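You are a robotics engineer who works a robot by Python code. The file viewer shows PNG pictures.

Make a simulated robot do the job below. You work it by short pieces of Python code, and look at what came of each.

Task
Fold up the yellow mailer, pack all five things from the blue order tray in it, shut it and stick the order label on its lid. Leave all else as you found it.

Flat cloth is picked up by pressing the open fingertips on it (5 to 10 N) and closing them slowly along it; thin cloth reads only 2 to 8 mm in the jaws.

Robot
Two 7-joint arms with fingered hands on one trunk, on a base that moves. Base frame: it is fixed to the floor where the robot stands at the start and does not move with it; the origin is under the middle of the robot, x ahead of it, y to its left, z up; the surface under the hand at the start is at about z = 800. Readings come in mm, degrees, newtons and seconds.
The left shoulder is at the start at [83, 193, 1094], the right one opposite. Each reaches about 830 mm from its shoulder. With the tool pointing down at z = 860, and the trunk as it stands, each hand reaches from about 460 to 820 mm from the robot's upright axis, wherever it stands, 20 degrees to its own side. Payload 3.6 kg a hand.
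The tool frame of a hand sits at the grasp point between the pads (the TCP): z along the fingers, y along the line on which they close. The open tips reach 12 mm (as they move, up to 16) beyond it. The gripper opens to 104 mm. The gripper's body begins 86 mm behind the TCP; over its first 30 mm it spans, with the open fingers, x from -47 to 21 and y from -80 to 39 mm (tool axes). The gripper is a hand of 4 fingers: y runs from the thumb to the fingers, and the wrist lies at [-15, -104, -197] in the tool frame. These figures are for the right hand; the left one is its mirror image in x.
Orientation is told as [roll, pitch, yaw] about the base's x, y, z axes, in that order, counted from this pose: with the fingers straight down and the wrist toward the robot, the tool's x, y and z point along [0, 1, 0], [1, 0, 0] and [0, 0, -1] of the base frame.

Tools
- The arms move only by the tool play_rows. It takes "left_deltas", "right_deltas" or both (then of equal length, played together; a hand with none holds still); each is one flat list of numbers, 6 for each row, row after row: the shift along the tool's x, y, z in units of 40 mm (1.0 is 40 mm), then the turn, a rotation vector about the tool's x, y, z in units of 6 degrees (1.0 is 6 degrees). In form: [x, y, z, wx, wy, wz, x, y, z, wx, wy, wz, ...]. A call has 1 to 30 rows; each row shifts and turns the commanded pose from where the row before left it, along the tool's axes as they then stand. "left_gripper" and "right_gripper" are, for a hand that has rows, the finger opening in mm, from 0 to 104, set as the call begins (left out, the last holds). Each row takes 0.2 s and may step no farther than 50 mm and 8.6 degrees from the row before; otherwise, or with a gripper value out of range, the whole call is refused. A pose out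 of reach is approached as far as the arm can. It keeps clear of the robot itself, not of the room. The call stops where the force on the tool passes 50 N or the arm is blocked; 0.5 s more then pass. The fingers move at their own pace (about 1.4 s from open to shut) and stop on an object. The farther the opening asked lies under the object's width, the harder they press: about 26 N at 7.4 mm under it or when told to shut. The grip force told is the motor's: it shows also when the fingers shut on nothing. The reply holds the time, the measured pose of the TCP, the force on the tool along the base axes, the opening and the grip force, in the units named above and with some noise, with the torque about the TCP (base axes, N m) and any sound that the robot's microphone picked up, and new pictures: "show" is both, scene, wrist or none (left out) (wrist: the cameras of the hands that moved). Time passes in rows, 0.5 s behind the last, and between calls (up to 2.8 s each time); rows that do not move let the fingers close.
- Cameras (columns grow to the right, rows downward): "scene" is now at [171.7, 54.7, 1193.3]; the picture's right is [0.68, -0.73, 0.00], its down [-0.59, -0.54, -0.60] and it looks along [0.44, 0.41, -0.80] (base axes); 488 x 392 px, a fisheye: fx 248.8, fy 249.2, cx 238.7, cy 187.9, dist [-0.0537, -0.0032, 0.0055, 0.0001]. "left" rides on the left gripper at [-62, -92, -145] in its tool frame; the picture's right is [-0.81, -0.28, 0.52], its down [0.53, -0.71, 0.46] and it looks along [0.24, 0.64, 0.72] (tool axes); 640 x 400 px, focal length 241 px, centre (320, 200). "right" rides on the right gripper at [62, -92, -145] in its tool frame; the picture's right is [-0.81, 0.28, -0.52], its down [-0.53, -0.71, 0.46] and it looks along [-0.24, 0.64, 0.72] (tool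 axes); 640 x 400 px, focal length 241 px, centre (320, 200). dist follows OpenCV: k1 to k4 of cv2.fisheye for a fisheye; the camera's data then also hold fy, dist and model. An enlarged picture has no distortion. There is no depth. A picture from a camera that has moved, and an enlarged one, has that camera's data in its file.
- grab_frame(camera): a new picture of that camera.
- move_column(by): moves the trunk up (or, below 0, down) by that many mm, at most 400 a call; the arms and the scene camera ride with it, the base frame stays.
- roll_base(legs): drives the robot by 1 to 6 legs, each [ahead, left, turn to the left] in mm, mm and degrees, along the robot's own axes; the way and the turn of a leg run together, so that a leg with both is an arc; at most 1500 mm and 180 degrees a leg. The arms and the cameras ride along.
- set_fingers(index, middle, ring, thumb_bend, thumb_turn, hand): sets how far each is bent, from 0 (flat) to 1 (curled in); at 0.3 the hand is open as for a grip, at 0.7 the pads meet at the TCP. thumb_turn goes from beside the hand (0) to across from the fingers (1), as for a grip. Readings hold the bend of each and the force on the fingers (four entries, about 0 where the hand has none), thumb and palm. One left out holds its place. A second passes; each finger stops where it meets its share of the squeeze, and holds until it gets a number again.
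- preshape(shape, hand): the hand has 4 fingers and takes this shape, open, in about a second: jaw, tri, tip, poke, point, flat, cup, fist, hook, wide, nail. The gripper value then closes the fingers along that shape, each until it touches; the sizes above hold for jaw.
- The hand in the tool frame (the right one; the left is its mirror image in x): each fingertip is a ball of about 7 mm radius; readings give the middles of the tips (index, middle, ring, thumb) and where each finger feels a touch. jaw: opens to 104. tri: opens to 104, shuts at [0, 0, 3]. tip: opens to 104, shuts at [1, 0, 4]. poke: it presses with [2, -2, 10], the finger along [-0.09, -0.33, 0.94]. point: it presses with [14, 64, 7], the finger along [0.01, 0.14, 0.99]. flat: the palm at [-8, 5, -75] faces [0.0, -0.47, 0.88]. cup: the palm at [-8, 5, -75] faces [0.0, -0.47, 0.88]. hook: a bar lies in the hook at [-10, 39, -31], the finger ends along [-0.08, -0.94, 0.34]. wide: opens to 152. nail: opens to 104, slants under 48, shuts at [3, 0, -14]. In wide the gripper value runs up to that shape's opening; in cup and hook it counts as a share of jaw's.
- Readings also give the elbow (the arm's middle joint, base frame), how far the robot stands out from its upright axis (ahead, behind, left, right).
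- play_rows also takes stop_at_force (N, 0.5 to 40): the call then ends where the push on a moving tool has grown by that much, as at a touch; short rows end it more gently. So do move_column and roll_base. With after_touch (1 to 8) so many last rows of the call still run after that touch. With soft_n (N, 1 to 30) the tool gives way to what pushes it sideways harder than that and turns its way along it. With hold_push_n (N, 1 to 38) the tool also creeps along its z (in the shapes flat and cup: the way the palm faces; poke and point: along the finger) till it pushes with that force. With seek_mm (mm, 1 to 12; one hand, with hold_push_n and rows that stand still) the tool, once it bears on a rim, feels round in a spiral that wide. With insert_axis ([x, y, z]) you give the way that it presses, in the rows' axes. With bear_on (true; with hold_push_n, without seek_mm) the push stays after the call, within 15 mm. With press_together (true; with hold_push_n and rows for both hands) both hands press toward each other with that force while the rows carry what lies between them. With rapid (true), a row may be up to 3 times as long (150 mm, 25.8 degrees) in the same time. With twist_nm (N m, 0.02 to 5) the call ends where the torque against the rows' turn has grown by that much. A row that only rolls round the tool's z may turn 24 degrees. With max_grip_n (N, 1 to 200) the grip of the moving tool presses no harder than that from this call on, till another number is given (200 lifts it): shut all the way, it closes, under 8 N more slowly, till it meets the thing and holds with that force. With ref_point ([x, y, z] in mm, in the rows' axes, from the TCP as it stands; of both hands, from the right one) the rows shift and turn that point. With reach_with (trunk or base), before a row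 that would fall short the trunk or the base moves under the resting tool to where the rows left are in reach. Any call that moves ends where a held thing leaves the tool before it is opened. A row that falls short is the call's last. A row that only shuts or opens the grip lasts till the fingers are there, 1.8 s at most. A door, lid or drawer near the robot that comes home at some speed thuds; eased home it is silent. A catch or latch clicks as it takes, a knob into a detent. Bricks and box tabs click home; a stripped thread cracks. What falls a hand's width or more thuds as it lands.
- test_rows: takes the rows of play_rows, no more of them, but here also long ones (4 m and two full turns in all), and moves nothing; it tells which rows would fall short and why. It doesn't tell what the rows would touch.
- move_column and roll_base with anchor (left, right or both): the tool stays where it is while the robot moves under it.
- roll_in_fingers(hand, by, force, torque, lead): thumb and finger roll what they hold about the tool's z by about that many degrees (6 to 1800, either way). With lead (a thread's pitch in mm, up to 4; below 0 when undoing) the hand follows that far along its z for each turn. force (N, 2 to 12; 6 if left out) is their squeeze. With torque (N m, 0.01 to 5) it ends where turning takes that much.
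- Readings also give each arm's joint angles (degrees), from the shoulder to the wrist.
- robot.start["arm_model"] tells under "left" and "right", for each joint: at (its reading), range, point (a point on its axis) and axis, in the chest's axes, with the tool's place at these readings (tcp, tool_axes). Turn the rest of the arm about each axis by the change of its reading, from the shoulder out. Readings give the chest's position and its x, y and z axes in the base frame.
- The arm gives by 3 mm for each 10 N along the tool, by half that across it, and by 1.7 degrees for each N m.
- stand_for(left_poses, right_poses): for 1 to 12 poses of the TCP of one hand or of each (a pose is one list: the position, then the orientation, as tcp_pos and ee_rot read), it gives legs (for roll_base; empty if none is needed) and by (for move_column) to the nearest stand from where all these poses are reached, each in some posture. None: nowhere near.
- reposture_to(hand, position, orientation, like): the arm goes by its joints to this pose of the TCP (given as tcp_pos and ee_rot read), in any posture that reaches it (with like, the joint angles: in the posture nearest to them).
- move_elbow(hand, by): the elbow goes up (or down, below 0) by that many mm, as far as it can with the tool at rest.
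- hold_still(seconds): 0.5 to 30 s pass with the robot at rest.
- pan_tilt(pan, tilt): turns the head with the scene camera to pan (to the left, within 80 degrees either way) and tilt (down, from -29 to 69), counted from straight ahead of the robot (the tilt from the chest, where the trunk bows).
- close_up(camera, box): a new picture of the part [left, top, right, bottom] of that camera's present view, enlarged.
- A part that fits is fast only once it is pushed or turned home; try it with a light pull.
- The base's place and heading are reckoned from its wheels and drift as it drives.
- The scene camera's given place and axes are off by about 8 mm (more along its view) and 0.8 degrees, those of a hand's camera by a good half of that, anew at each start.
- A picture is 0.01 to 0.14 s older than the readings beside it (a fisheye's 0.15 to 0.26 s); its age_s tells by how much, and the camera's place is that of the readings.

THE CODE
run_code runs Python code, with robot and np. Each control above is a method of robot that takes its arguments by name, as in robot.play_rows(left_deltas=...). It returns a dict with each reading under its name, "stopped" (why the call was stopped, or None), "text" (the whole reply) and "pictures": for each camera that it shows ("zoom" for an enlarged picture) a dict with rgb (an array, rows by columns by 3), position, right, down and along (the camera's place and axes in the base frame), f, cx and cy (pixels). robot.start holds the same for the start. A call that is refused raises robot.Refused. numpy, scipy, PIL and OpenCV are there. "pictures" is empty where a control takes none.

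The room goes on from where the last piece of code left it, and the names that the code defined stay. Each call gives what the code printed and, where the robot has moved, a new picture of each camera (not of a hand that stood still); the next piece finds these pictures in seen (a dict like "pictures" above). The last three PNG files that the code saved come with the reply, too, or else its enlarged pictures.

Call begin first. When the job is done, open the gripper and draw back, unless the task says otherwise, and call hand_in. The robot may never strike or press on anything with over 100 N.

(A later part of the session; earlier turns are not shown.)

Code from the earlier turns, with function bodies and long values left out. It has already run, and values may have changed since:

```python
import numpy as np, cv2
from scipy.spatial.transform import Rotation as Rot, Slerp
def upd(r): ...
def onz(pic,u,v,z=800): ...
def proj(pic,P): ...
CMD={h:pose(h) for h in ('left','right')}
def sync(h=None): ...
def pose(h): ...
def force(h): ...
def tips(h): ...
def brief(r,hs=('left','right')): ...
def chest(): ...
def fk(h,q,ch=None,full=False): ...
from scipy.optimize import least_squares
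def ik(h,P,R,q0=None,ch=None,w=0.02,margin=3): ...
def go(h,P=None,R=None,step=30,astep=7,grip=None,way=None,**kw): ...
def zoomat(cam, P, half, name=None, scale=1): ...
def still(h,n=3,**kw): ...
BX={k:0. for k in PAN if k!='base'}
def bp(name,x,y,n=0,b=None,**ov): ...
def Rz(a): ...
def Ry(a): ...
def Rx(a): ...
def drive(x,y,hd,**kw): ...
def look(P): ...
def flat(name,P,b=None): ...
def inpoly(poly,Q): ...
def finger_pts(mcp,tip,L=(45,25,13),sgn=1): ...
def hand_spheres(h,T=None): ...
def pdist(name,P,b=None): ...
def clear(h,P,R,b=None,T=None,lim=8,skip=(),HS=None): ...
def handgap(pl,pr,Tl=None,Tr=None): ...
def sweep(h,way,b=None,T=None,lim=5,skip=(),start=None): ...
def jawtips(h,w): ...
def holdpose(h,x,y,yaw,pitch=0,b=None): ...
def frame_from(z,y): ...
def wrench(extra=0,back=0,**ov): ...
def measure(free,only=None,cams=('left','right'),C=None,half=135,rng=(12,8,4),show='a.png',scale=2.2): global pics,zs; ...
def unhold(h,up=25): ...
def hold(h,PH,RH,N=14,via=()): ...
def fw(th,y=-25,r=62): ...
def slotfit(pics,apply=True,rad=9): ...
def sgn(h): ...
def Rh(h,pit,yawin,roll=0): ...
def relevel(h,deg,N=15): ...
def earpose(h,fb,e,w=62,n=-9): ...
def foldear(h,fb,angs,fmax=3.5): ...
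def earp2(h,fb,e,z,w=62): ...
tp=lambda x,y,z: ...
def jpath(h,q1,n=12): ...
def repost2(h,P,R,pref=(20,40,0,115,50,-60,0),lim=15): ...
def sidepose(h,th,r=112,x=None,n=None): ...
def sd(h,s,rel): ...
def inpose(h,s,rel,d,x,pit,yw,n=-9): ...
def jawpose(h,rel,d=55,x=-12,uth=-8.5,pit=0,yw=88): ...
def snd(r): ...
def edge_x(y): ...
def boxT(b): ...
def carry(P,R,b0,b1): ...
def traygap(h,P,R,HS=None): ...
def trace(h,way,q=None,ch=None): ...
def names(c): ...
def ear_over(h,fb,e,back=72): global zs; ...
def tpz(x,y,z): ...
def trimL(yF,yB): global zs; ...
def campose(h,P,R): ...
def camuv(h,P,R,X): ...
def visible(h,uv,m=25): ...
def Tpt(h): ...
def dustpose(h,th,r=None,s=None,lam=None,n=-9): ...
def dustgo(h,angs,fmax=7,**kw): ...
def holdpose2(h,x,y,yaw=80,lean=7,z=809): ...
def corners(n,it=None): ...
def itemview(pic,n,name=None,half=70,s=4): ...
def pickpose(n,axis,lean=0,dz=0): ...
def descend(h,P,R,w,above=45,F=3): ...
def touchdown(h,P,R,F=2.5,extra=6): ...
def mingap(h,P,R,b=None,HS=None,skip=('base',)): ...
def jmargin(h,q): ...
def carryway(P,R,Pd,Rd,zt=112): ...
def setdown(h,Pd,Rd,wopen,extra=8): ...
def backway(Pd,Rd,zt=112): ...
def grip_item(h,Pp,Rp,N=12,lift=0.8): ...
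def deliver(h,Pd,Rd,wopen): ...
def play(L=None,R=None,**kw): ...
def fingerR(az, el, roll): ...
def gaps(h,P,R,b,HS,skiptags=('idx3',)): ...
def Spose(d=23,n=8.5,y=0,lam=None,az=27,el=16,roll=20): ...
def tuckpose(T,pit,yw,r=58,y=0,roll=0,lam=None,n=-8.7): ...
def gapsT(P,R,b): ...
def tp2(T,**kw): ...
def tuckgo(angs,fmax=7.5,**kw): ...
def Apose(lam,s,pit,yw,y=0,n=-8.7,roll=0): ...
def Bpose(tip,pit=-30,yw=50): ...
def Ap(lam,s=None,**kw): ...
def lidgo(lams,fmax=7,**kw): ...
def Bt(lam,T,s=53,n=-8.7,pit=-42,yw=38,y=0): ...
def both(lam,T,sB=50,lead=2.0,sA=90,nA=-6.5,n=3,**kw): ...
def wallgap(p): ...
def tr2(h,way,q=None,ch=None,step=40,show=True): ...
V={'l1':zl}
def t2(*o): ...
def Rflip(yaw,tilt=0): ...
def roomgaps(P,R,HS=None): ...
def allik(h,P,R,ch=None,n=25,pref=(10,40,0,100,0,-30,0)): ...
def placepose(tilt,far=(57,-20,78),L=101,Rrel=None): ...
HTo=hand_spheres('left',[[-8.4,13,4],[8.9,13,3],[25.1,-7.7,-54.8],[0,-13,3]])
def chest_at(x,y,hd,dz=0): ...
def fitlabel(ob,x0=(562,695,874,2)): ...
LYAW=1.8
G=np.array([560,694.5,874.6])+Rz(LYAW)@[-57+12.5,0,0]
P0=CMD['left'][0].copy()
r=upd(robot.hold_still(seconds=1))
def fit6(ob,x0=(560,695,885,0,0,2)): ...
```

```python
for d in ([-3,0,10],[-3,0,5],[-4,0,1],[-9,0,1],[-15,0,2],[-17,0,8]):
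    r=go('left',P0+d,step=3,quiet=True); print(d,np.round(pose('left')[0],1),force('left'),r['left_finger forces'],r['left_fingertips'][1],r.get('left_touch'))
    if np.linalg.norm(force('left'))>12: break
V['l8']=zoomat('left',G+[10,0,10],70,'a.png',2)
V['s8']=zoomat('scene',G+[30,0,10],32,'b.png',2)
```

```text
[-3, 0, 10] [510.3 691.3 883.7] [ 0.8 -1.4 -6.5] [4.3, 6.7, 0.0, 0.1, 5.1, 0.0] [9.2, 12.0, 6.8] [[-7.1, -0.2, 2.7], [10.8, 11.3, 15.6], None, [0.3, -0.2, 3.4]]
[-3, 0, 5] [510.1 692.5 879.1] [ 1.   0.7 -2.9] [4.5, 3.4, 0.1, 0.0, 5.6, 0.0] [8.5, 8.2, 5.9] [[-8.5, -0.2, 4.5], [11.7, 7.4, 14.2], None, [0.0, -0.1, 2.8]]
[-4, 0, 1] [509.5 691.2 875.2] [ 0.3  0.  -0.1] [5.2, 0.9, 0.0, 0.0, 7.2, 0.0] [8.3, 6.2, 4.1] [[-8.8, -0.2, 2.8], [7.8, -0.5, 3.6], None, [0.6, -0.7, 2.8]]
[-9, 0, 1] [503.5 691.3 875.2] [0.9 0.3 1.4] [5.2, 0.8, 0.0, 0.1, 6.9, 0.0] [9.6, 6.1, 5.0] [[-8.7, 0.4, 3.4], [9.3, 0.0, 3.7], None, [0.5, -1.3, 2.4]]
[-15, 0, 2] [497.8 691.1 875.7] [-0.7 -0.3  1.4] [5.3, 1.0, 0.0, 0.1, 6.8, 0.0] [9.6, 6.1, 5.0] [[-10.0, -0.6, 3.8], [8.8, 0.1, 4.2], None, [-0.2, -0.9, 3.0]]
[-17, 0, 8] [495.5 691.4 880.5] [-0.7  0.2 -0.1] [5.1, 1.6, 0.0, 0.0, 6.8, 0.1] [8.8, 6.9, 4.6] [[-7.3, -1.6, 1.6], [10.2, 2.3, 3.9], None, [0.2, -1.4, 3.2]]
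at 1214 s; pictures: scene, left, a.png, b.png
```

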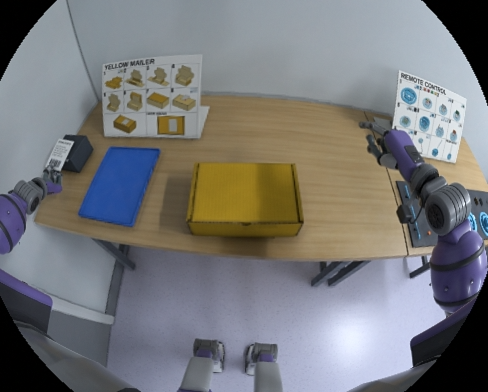

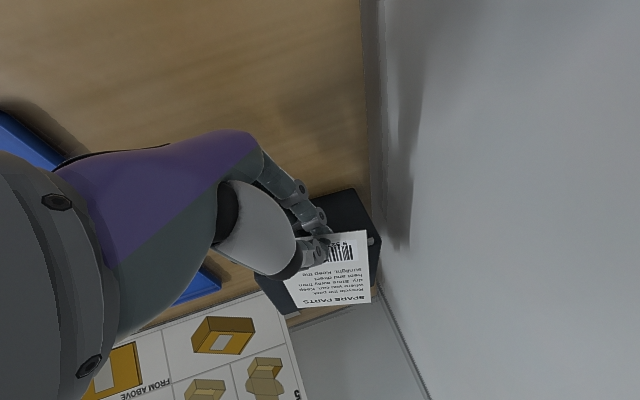

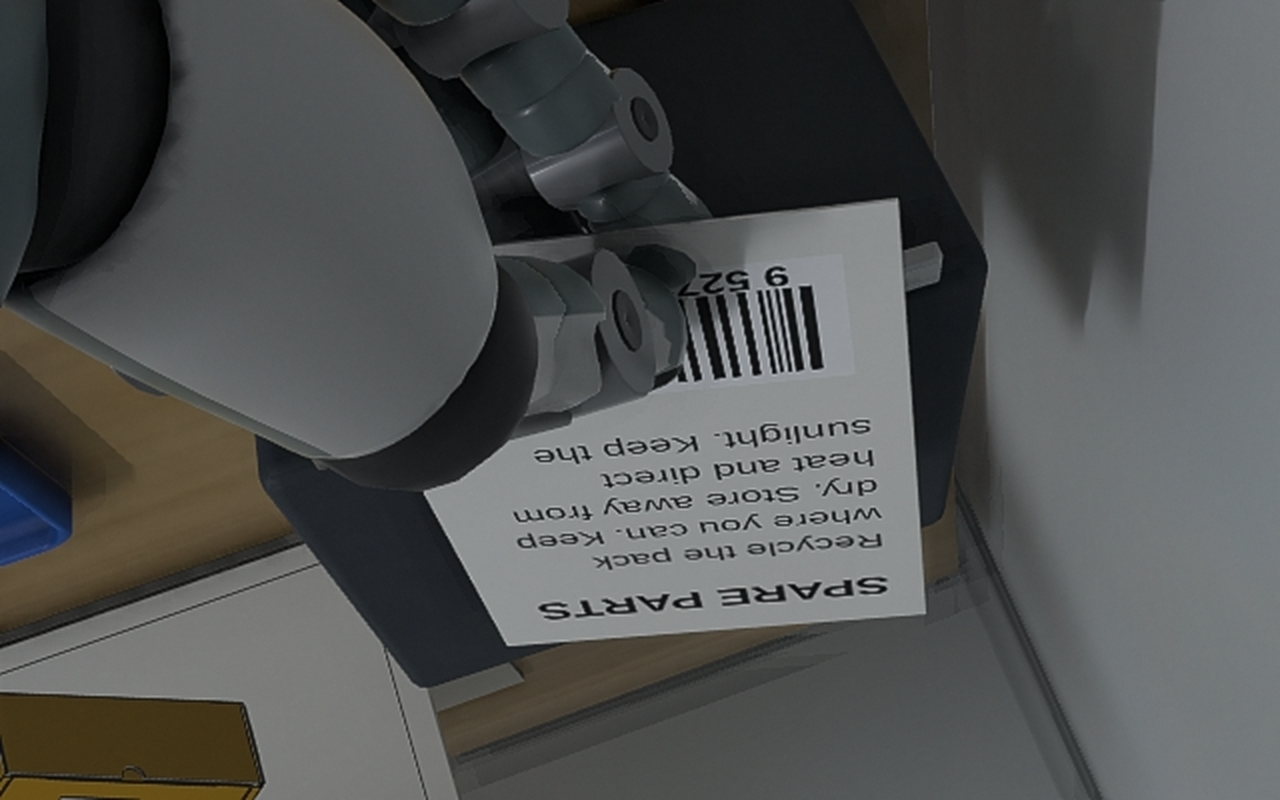

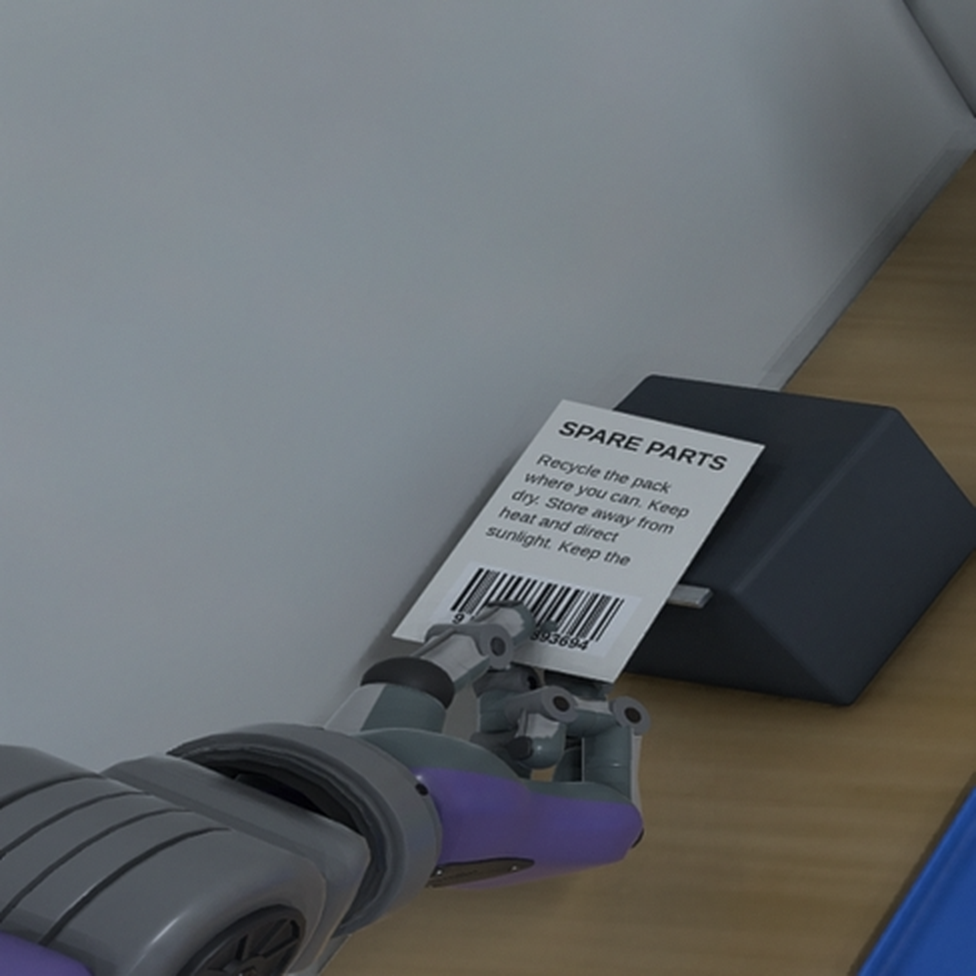

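```python
fit6({'FL':[('s8',391,637),('l8',898,198)],'BL':[('s8',563,399),('l8',925,614)],'BR':[('s8',765,445),('l8',508,645)],'FR':[('s8',615,682)]})
R=CMD['left'][1]
way=[(P0+[-25,-5,40],R),(np.array([470,590,960.]),R),(np.array([480,500,980.]),R)]
tr2('left',way)
r=go('left',way=way,step=14,quiet=True); brief(r,('left',))
Pl=pose('left')[0]+Rz(LYAW)@[47,0,0]
V['l9']=zoomat('left',Pl,70,'a.png',2)
V['s9']=zoomat('scene',Pl,36,'b.png',2)
```

```text
[545.9 694.6 885.2  14.5  -8.2   3.1] res 2.0 {'FL': [486.0, 728.0, 887.0], 'FR': [493.0, 655.0, 868.0], 'BR': [606.0, 661.0, 884.0], 'BL': [599.0, 734.0, 903.0]}
[480. 500. 980.] [  -4.   61.    6.  126.   12.  -58. -118.] err 0.0 elbow [  35.  474. 1099.] wrist [ 313.  394. 1084.] min wallgap 157
L p=[479.6 499.5 980.1] rpy=[  30.2   89.8 -122. ] F=[-0.9 -0.2  0. ] T=[0.01, -0.0, -0.01] w=0.1 gf=7.9 ff=[4.9, 3.1, 0.1, 0.1, 7.9, 0.1] q=[  -5   64    5  126   12  -58 -114]
  >> left_touch: [[-8.4, -2.0, 1.8], [10.4, 3.1, 5.5], -, [-0.9, 0.0, 2.7]]
  >> left joints allow a turn about the tool's z of: [110.0, -330.0]
  >> stops so far: 1
at 1218 s; pictures: scene, left, a.png, b.png
```

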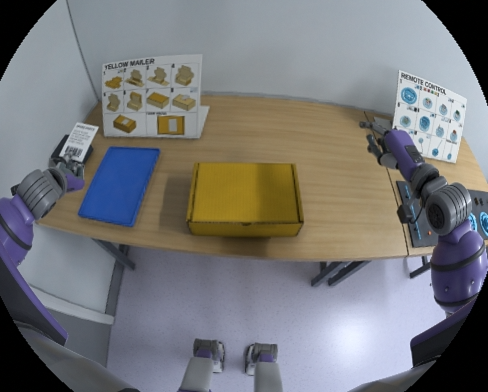

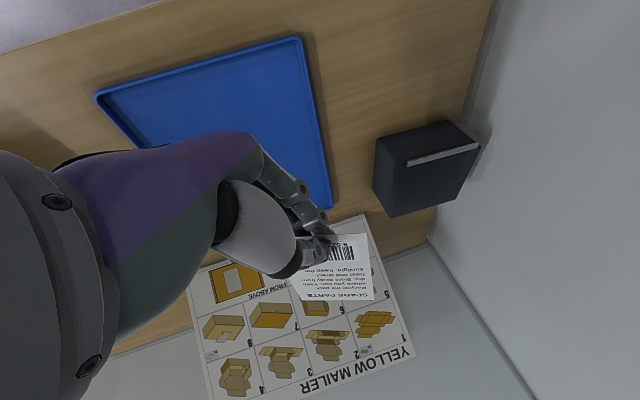

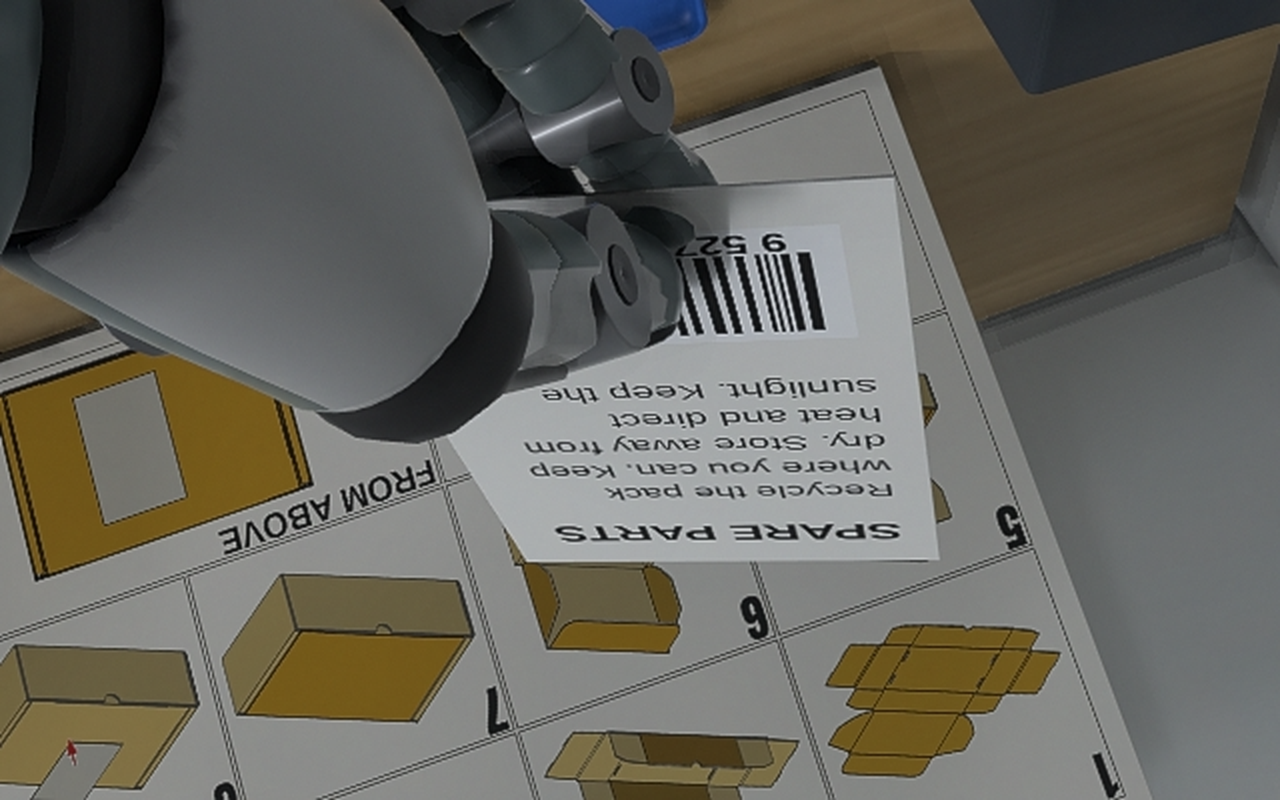

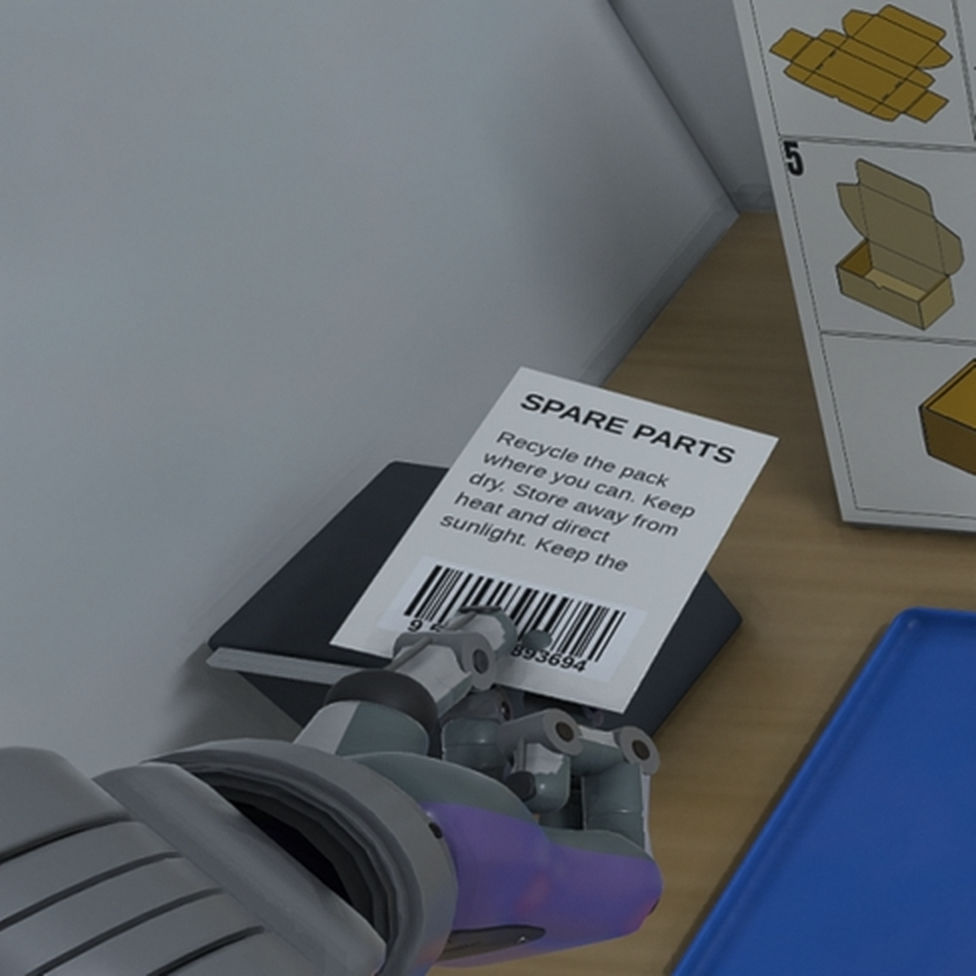

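```python
c,Rl=fit6({'FL':[('s9',331,643),('l9',893,177)],'BL':[('s9',521,367),('l9',939,559)],'BR':[('s9',779,438),('l9',524,559)],'FR':[('s9',622,713)]},x0=(530,505,990,15,-10,3))
c2,Rl2=fit6({'FL':[('l9',893,177)],'BL':[('l9',939,559)],'BR':[('l9',524,559)]},x0=(530,505,990,15,-10,3))
p,Rm=pose('left'); LT=(Rm.T@(c-p),Rm.T@Rl); print(np.round(LT[0],1), np.round(Rm.T@(c2-p),1))
print('pinch in label frame',np.round(Rl.T@(p+Rm@[0,0,3]-c),1),np.round(Rl2.T@(p+Rm@[0,0,3]-c2),1))
r=upd(robot.hold_still(seconds=5)); print(r['left_fingertips'],r['left_finger forces'],r['left_touch'])
V['l10']=zoomat('left',Pl,70,'a.png',2)
```

```text
[525.3 504.2 983.9  19.   -5.    6.3] res 3.3 {'FL': [464.0, 534.0, 991.0], 'FR': [474.0, 462.0, 967.0], 'BR': [587.0, 475.0, 976.0], 'BL': [577.0, 546.0, 1001.0]}
[525.  504.  983.2  19.7  -5.2   6.2] res 0.0 {'FL': [464.0, 533.0, 991.0], 'FR': [474.0, 462.0, 965.0], 'BR': [586.0, 475.0, 976.0], 'BL': [576.0, 546.0, 1001.0]}
[17.1 -3.9 42.5] [17.2 -3.2 42.2]
pinch in label frame [-43.2   1.3  -0.5] [-42.9   1.7   0.2]
[[-8.2, 3.2, 3.2], [8.1, 7.3, 5.7], [25.1, -5.8, -66.0], [1.0, -5.4, 1.9]] [5.0, 2.9, 0.0, 0.0, 7.9, 0.1] [[-8.5, -1.6, 1.5], [9.6, 2.4, 5.8], None, [-1.4, -0.5, 3.4]]
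at 1223 s; pictures: scene, left, a.png
```

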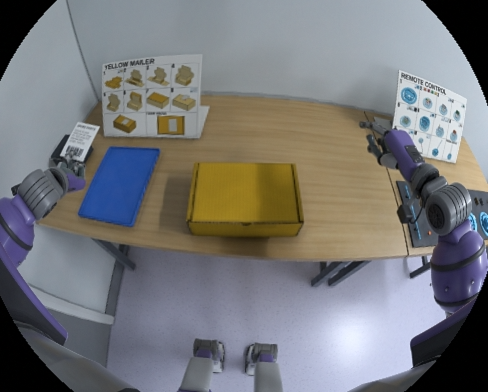

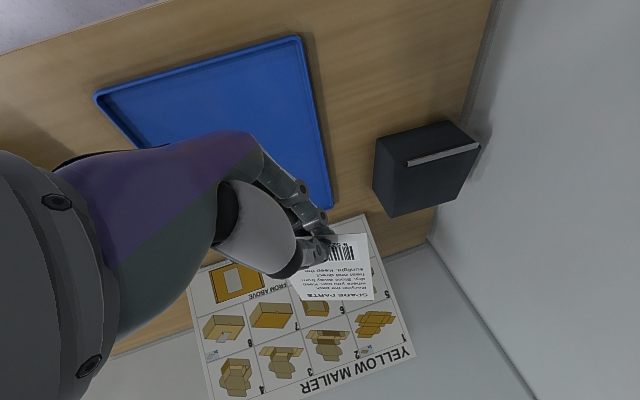

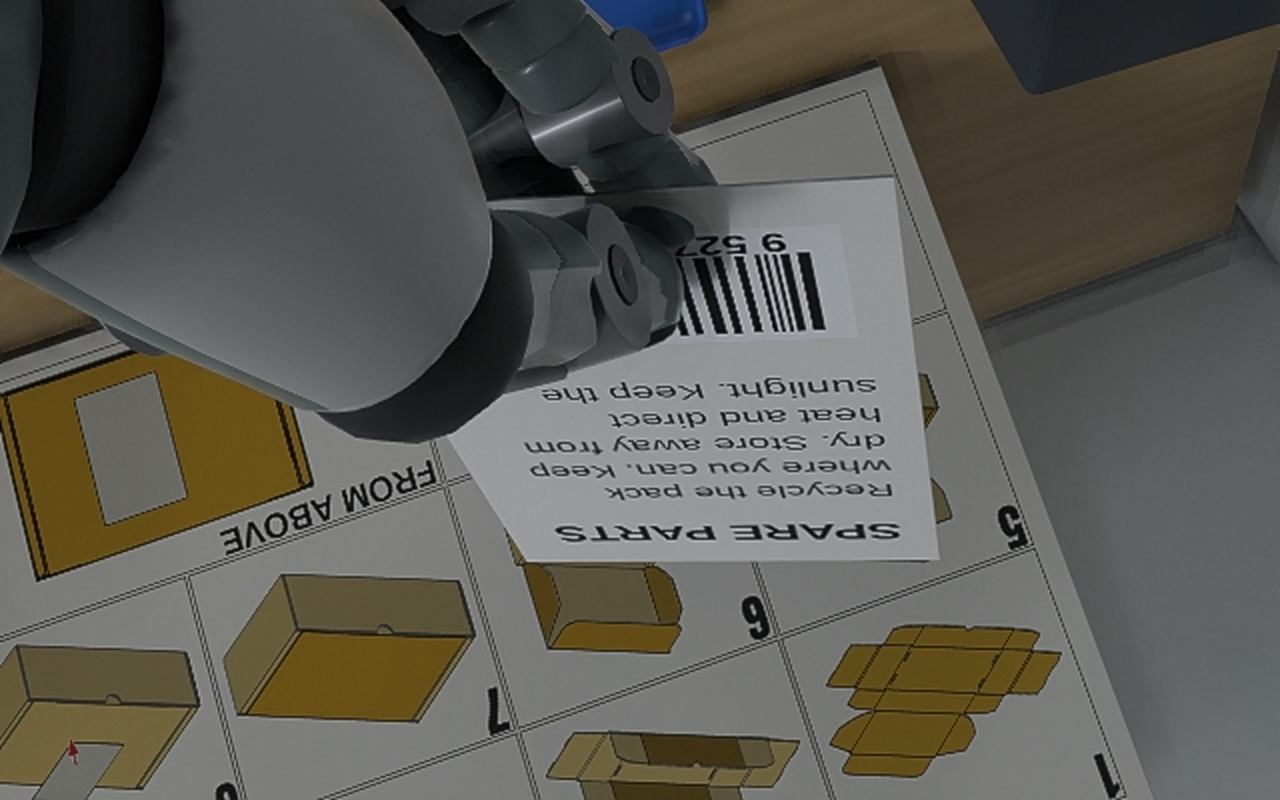

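```python
Rl=Rot.from_euler('xyz',[19.4,-5.1,6.2],degrees=True).as_matrix(); LT=(np.array([17.1,-3.5,42.3]),Rm.T@Rl)
def labpose(tilt,far=(57,-20,78),roll=0,yaw=0):
    Rl=Rz(BX['yaw']+yaw)@Ry(tilt)@Rx(roll); c=bp('base',*far)-Rl@[57,0,0]; R=Rl@LT[1].T
    return c-R@LT[0],R
HTs=hand_spheres('left')
for t in (12,15,18,21):
    P,R=labpose(t); print(t,np.round(P),np.round(R[:,2],2),clear('left',P,R,HS=HTs,lim=15),'|',clear('left',P,R,HS=HTo,lim=15))
P,R=labpose(17)
HSr=hand_spheres('right')
def Ppress(x,y,z,pit=-10,yw=70): return Bpose(bp('base',x,y,z),pit,yw)
for st in [(81,8,7.2),(60,-120,10),(40,-200,15),(20,-250,15),(40,-300,20),(40,-350,25),(0,-300,25)]:
    ch=chest_at(*st); q,e,er=ik('left',P,R,q0=[45,25,-50,95,10,-85,-110],ch=ch); pts=fk('left',q,ch,full=True)[2]
    qr,e2,er2=ik('right',*Ppress(48,-20,90),q0=[40,40,-30,95,60,-60,-10],ch=ch)
    print(st,np.round(q),round(e,1),round(er,1),np.round(pts[3]),np.round(pts[5]),'| R',np.round(qr),round(e2,1))
```

```text
12 [492.  42. 902.] [ 0.8  0.5 -0.4] F/idx1 0, F/idx2 0, lid/idx1 6, lid/idx2 6, T/idx1 6, T/idx2 6, lid/idx3 7 | F/idx1 -7, F/idx2 -7, lid/idx2 -2, lid/idx3 -2, T/idx2 -1, lid/idx1 -1, T/idx1 -1
15 [493.  43. 907.] [ 0.8  0.5 -0.4] F/idx1 7, F/idx2 7, lid/idx1 13, lid/idx2 13, T/idx1 13, T/idx2 13, lid/idx3 13 | F/idx1 -0, F/idx2 -0, lid/idx2 4, lid/idx3 4, T/idx2 6, lid/idx1 6, T/idx1 6
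18 [495.  43. 913.] [ 0.8  0.5 -0.5] F/idx1 14, F/idx2 14 | F/idx1 7, F/idx2 7, lid/idx2 10, lid/idx3 10, T/idx2 12, lid/idx1 13, T/idx1 13
21 [497.  43. 918.] [ 0.7  0.5 -0.5]  | F/idx1 14, F/idx2 14
(81, 8, 7.2) [  57.    6.  -69.  110.   11. -112.  -78.] 0.0 0.0 [ 296.  239. 1001.] [ 385.  -19. 1096.] | R [ 52.  31. -34.  90.  75. -67. -47.] 0.0
(60, -120, 10) [  46.   17.  -49.  118.    9. -106. -100.] 0.0 0.0 [206. 177. 980.] [ 385.  -19. 1096.] | R [ 60.  17. -41.  79.  65. -63. -40.] 0.0
(40, -200, 15) [  49.   23.  -45.  113.   17.  -98. -108.] 0.0 0.0 [165. 141. 998.] [ 385.  -19. 1096.] | R [ 65.  10. -41.  68.  62. -59. -38.] 0.0
(20, -250, 15) [  51.   27.  -41.  108.   23.  -93. -113.] 0.0 0.0 [ 143.  116. 1013.] [ 385.  -19. 1096.] | R [ 72.   0. -41.  49.  62. -56. -45.] 0.0
(40, -300, 20) [  52.   30.  -41.  107.   27.  -90. -118.] 0.0 0.0 [ 126.   87. 1020.] [ 385.  -19. 1096.] | R [ 71.   1. -42.  52.  58. -53. -37.] 0.0
(40, -350, 25) [  56.   29.  -41.   99.   30.  -85. -126.] 0.0 0.0 [ 110.   45. 1030.] [ 385.  -19. 1096.] | R [ 74.  -1. -41.  44.  57. -50. -36.] 0.0
(0, -300, 25) [  60.   19.  -45.   92.   25.  -87. -124.] 0.0 0.0 [ 115.   60. 1028.] [ 385.  -19. 1096.] | R [ 74.   4. -37.  44.  62. -53. -44.] 0.0
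at 1223 s; pictures: none, as the robot has not moved
```

```python
r=upd(robot.move_column(by=45)); sync(); brief(r); print(chest()[0], r['trunk travel left (down, up)'])
r=drive(65,-215,12)
print(pose('left')[0],pose('right')[0])
look(bp('base',0,0,70))
measure(['cx','cy','yaw'],half=100,show='a.png',rng=(14,6,3),scale=2.2,cams=('right',))
```

```text
L p=[ 479.3  501.  1023.4] rpy=[115.7  89.8 -36.4] F=[ 0.  -0.3  0.4] T=[0.0, 0.01, 0.01] w=0.1 gf=7.5 ff=[4.9, 2.9, 0.0, 0.0, 7.8, 0.1] q=[  8  77 -22 121  10 -55 -98]
R p=[ 590.  -189.7 1053.6] rpy=[  0.2 -34.9  19.7] F=[0.2 0.5 0.8] T=[0.01, 0.03, -0.02] w=96.0 gf=0.0 ff=[0.0, 0.1, 0.0, 0.0, 0.0, 0.1] q=[  6  45   2 125  31 -40  18]
  >> left_touch: [[-7.9, -1.9, 1.8], [9.5, 3.0, 5.2], -, [-1.2, -1.1, 3.3]]
  >> stops so far: 1
[  81.8   10.  1299.1] [-518.0, 18.0]
L p=[ 419.9  306.1 1024.4] rpy=[117.4  89.8 -29.6] F=[-0.8 -0.1  0.3] T=[0.02, -0.03, -0.03] w=0.1 gf=8.0 ff=[5.1, 2.8, 0.0, 0.0, 7.8, 0.0] q=[  8  77 -22 121  10 -55 -98]
R p=[ 590.7 -371.  1055. ] rpy=[  0.1 -35.   25. ] F=[ 0.1 -0.3  1. ] T=[-0.01, 0.0, 0.0] w=96.0 gf=0.1 ff=[0.1, 0.0, 0.0, 0.0, 0.1, 0.0] q=[  6  45   2 125  31 -40  18]
  >> left_touch: [[-8.3, -2.3, 2.4], [9.1, 2.9, 4.9], -, [-2.0, -1.6, 2.4]]
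  >> stops so far: 1
(array([  67.1, -218.5]), 12.5)
[ 419.9  306.1 1024.4] [ 590.7 -371.  1055. ]
{'cx': 531.5, 'cy': 66.7, 'yaw': 11.0} n 121 med 1.22
at 1229 s; pictures: scene, right, left, a.png
```

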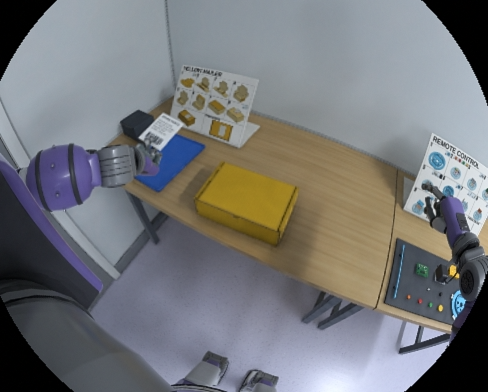

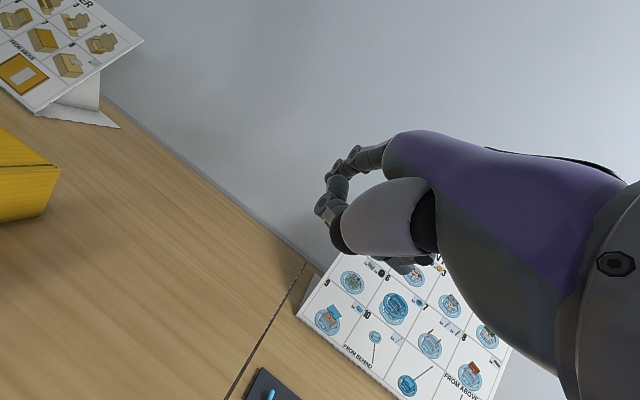

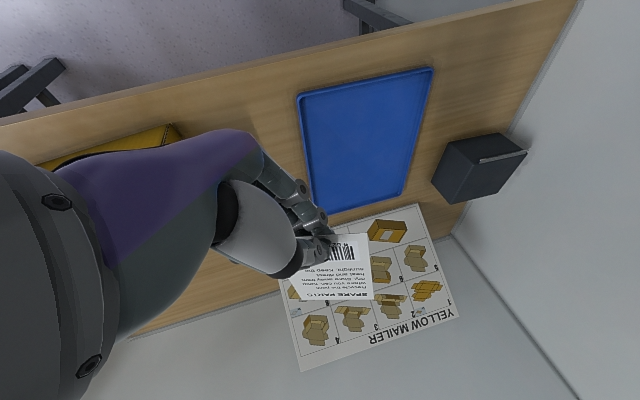

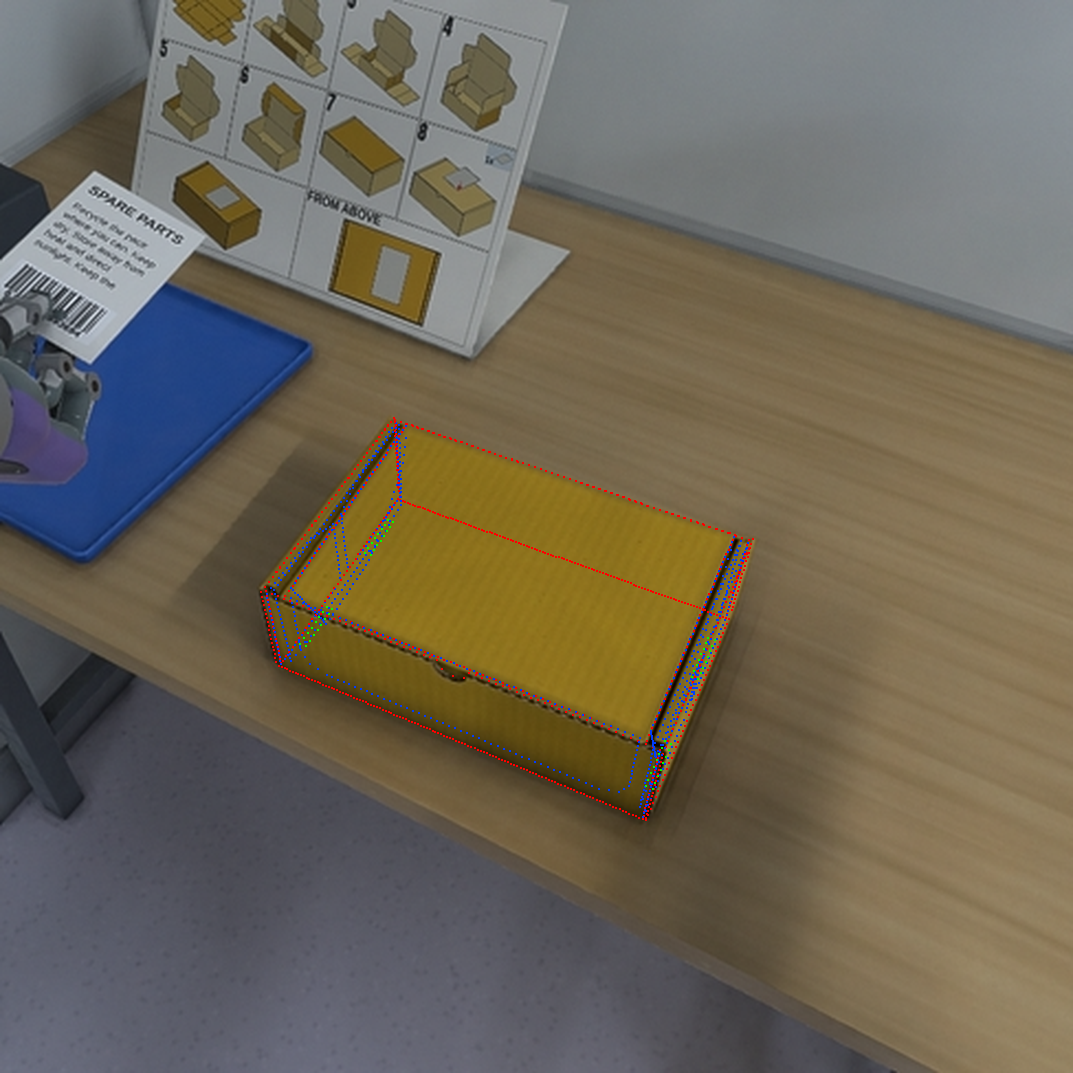

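```python
P,R=labpose(17)
for pit,yw in ((-10,70),(-10,55),(-5,60)):
    pr=Ppress(48,-20,90,pit,yw); print(pit,yw,handgap((P,R),pr),clear('right',*pr,HS=HSr,lim=20)); tr2('right',[Ppress(48,-20,150,pit,yw),pr])
way=[Ppress(48,-20,150,-10,58),Ppress(48,-20,98,-10,58)]
r=go('right',way=way,step=25,quiet=True); brief(r,('right',))
r=go('right',way=[Ppress(48,-20,80,-10,58)],step=2,quiet=True,stop_at_force=2,low=True); print(r['stopped'],np.round(flat('base',tips('right')[0]),1),r['right_finger forces'],force('right'))
sync('right')
r=go('right',way=[Ppress(48,-60,130,-10,58)],step=15,quiet=True)
```

```text
-10 70 (57, 'mid3', 'th2') lid/idx3 5, lid/idx2 16
[586.  -7. 882.] [ 60.   0. -46.  47.  67. -51. -51.] err 0.0 elbow [ 363. -331. 1104.] wrist [ 580. -145. 1058.] min wallgap 914
-10 55 (32, 'palm', 'cam') lid/idx3 5, lid/idx2 16
[570.  -6. 882.] [ 52.   4. -46.  65.  44. -48. -20.] err 0.0 elbow [ 337. -355. 1069.] wrist [ 528. -137. 1058.] min wallgap 900
-5 60 (41, 'flange', 'cam') lid/idx3 5, lid/idx2 16
[575.  -7. 887.] [ 57.   1. -47.  58.  49. -53. -26.] err 0.0 elbow [ 353. -338. 1090.] wrist [ 550. -127. 1075.] min wallgap 892
R p=[574.1  -7.2 889.4] rpy=[ 0.  -9.9 68.8] F=[ 0.   0.4 -0.5] T=[-0.01, -0.01, -0.01] w=96.0 gf=0.0 ff=[0.0, 0.1, 0.0, 0.1, 0.0, 0.0] q=[ 54   5 -49  64  50 -48 -22]
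  >> left_touch: [[-8.0, -1.4, 1.8], [9.8, 3.0, 5.0], -, [-2.3, -0.7, 3.1]]
  >> right joints allow a turn about the tool's z of: [80.0, -40.0]
  >> stops so far: 1
stopped in row 9 (right hand): the force on the tool changed by as much as was asked; the commanded pose now lies on the row's line, as far along as the tool got [ 48.1 -19.4  84.5] [1.6, 0.1, 0.0, 0.0, 0.0, 0.1] [-0.6  0.6  1.1]
at 1237 s; pictures: scene, right, left
```

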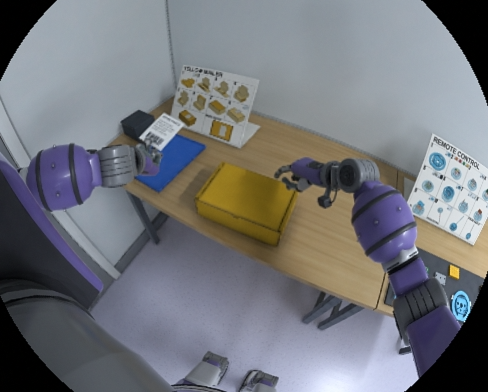

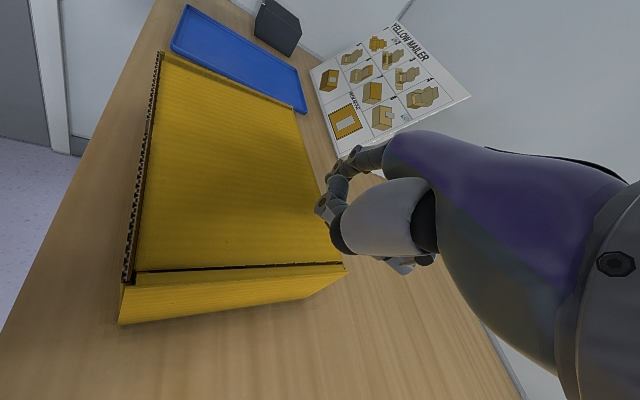

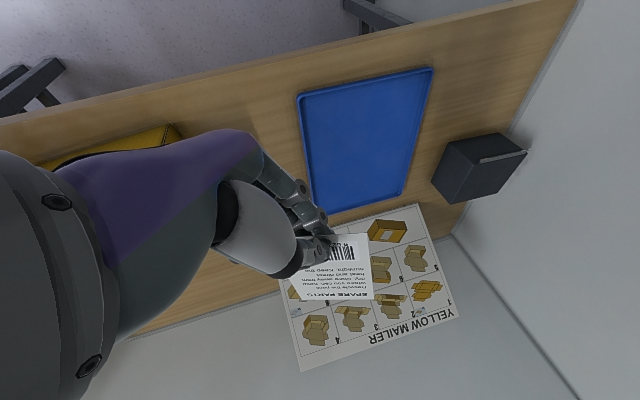

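```python
r=go('right',way=[Ppress(55,-85,130,-10,68)],step=15,quiet=True)
P,R=labpose(17,far=(57,-20,77.4))
way=[(np.array([470,200,1000.]),Rflip(33,10)),(P+[0,0,60],R),(P+[0,0,22],R)]
tr2('left',way[:1]); tr2('left',way[:2]); tr2('left',way); print(handgap(way[-1],CMD['right']),handgap(way[-2],CMD['right']))
r=go('left',way=way,step=18,astep=4,quiet=True); brief(r,('left',))
C=bp('base',0,-20,100)
V['l11']=zoomat('left',C,95,'a.png',2); V['s11']=zoomat('scene',C,60,'b.png',2); V['r11']=zoomat('right',C,110,'c.png',2)
```

```text
[ 470.  200. 1000.] [  30.   53.  -35.  120.   15.  -80. -114.] err 0.0 elbow [  75.  226. 1113.] wrist [ 330.   92. 1137.] min wallgap 442
[495.  40. 970.] [  40.   28.  -41.  115.   21.  -98. -107.] err 0.0 elbow [ 165.  135. 1057.] wrist [ 386.  -23. 1155.] min wallgap 442
[495.  40. 932.] [  37.   29.  -43.  111.   18.  -92. -107.] err 0.0 elbow [ 152.  132. 1049.] wrist [ 386.  -23. 1117.] min wallgap 442
(94, 'mid3', 'idx3') (95, 'mid3', 'idx2')
L p=[494.4  38.6 934. ] rpy=[  18.7   60.8 -127.1] F=[-0.7 -0.2  0.2] T=[-0.02, 0.01, -0.03] w=0.1 gf=7.9 ff=[4.8, 2.7, 0.0, 0.0, 7.5, 0.0] q=[  37   28  -42  112   18  -93 -108]
  >> left_touch: [[-8.3, -1.8, 1.8], [8.5, 2.6, 4.9], -, [-2.2, -0.7, 3.3]]
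  >> left joints allow a turn about the tool's z of: [130.0, -130.0]
  >> stops so far: 1
at 1242 s; pictures: scene, right, left, a.png, b.png, c.png
```

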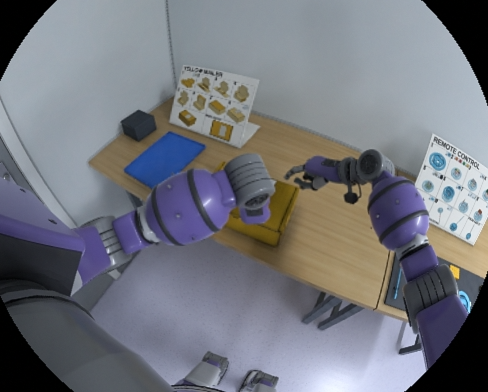

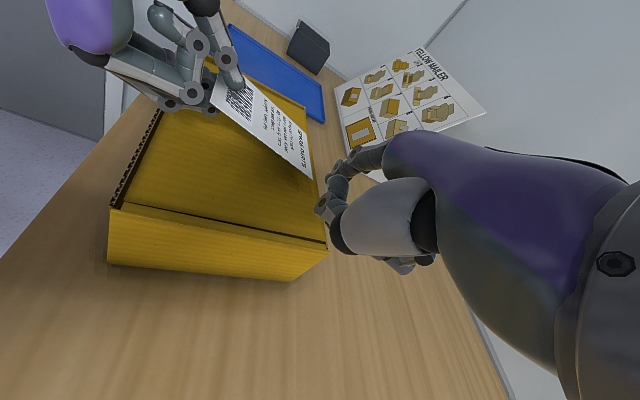

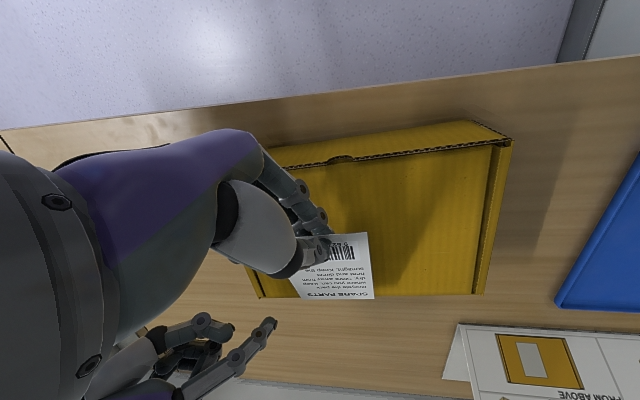

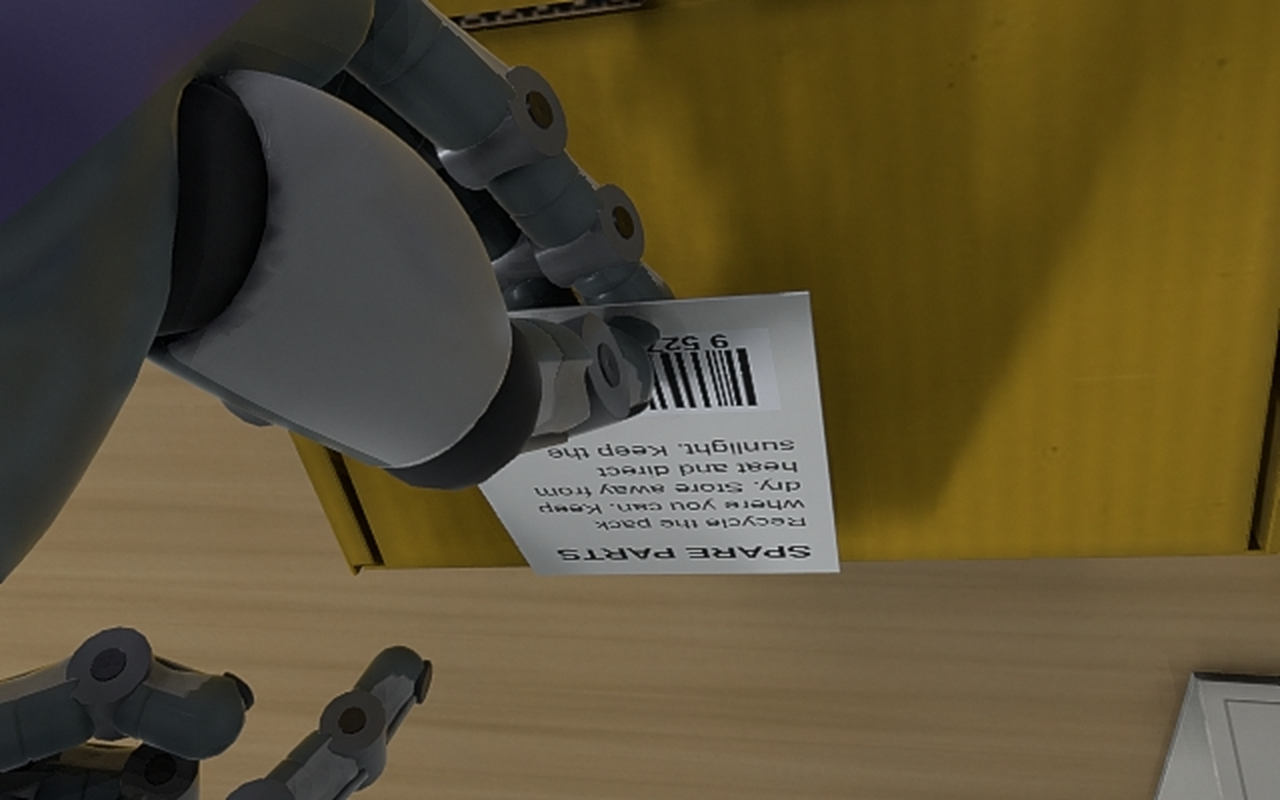

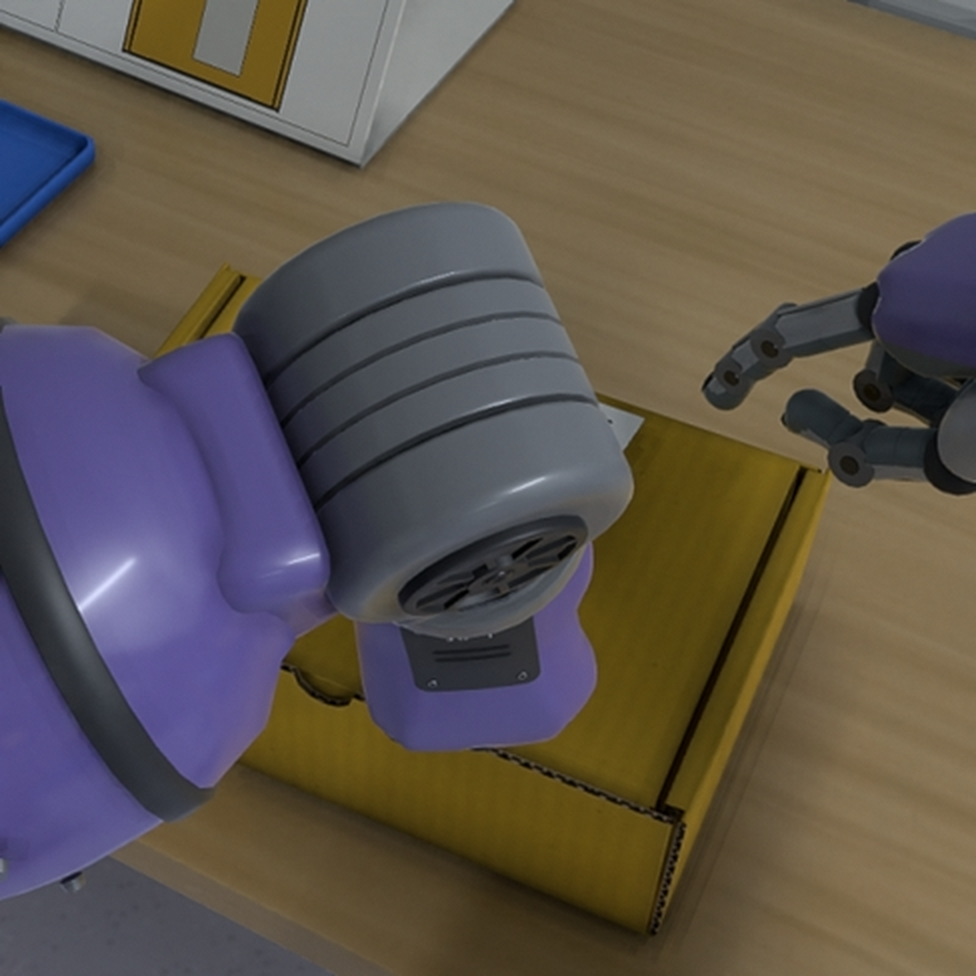

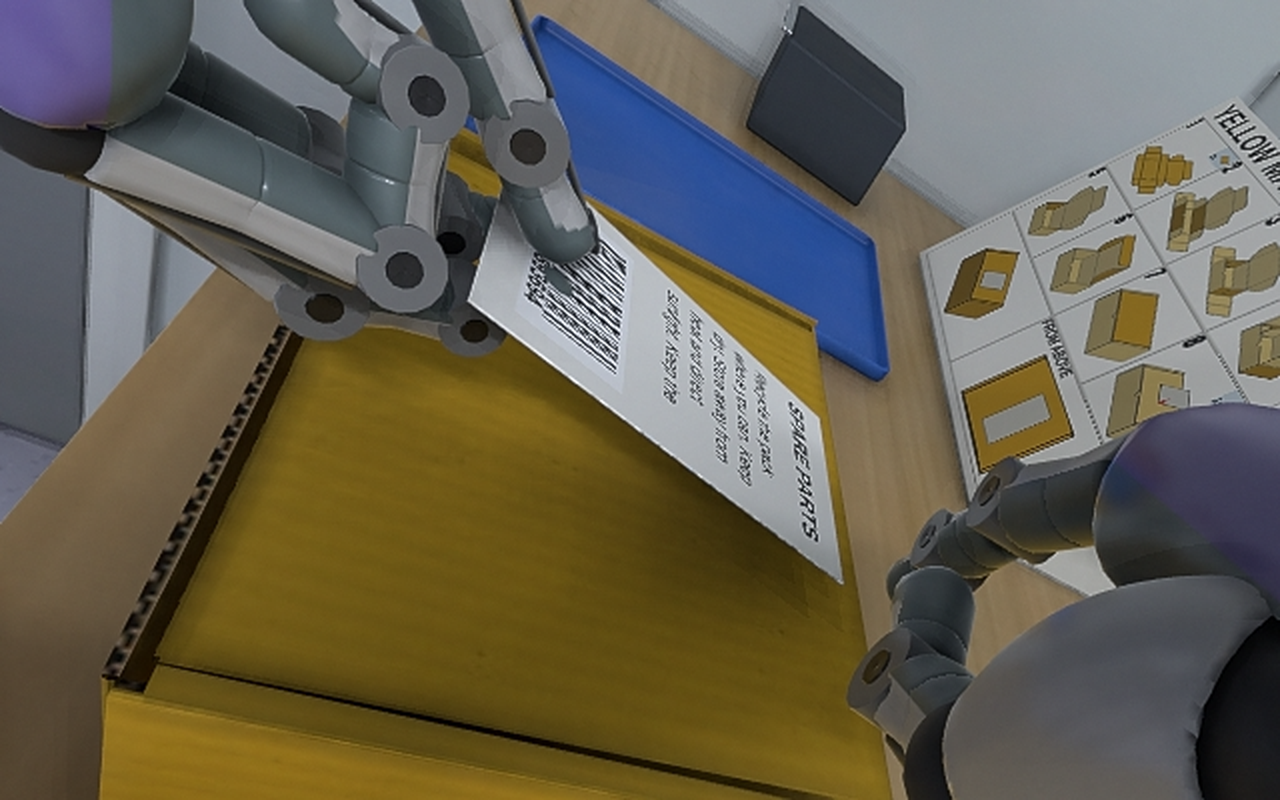

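```python
c,Rl=fit6({'FL':[('l11',808,292)],'BL':[('l11',840,572),('r11',819,418)],'BR':[('l11',536,574),('r11',843,583)],'FR':[('r11',468,300)]},x0=(535,47,917,0,17,11))
for k,cc in {'FL':(-57,38),'FR':(-57,-38),'BR':(57,-38),'BL':(57,38)}.items(): print(k,np.round(flat('base',c+Rl@[*cc,0]),1))
print('box from left cam: back edge, side gaps, front')
for u,v in [(383,568),(840,560),(1248,551),(330,450),(1273,350),(460,25),(640,6)]: print((u,v),np.round(flat('base',onz(V['l11'],u/2,v/2,880)),1))
print('right cam')
for u,v in [(105,678),(282,325),(886,745),(815,325),(160,660),(760,790)]: print((u,v),np.round(flat('base',onz(V['r11'],u/2,v/2,880)),1))
```

```text
[541.8  48.7 914.8  -1.   16.4  10.2] res 3.0 {'FL': [481.0, 76.0, 930.0], 'FR': [495.0, 2.0, 932.0], 'BR': [603.0, 21.0, 899.0], 'BL': [589.0, 96.0, 898.0]}
FL [-47.6  19.1 128. ]
FR [-48.2 -56.9 129.3]
BR [ 61.1 -58.3  97. ]
BL [61.7 17.7 95.8]
box from left cam: back edge, side gaps, front
(383, 568) [  79.4 -113.    77.7]
(840, 560) [79.5 18.2 77.7]
(1248, 551) [ 78.9 117.4  77.7]
(330, 450) [  31.9 -113.8   77.7]
(1273, 350) [ 14.4 115.6  77.7]
(460, 25) [-83.7 -46.   77.7]
(640, 6) [-82.8  -8.6  77.7]
right cam
(105, 678) [ -81.6 -125.6   77.7]
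(282, 325) [-81.9 -19.   77.7]
(886, 745) [ 85.5 -96.1  77.7]
(815, 325) [ 84.8 121.   77.7]
(160, 660) [ -75.9 -119.8   77.7]
(760, 790) [  43.1 -120.    77.7]
at 1242 s; pictures: none, as the robot has not moved
```

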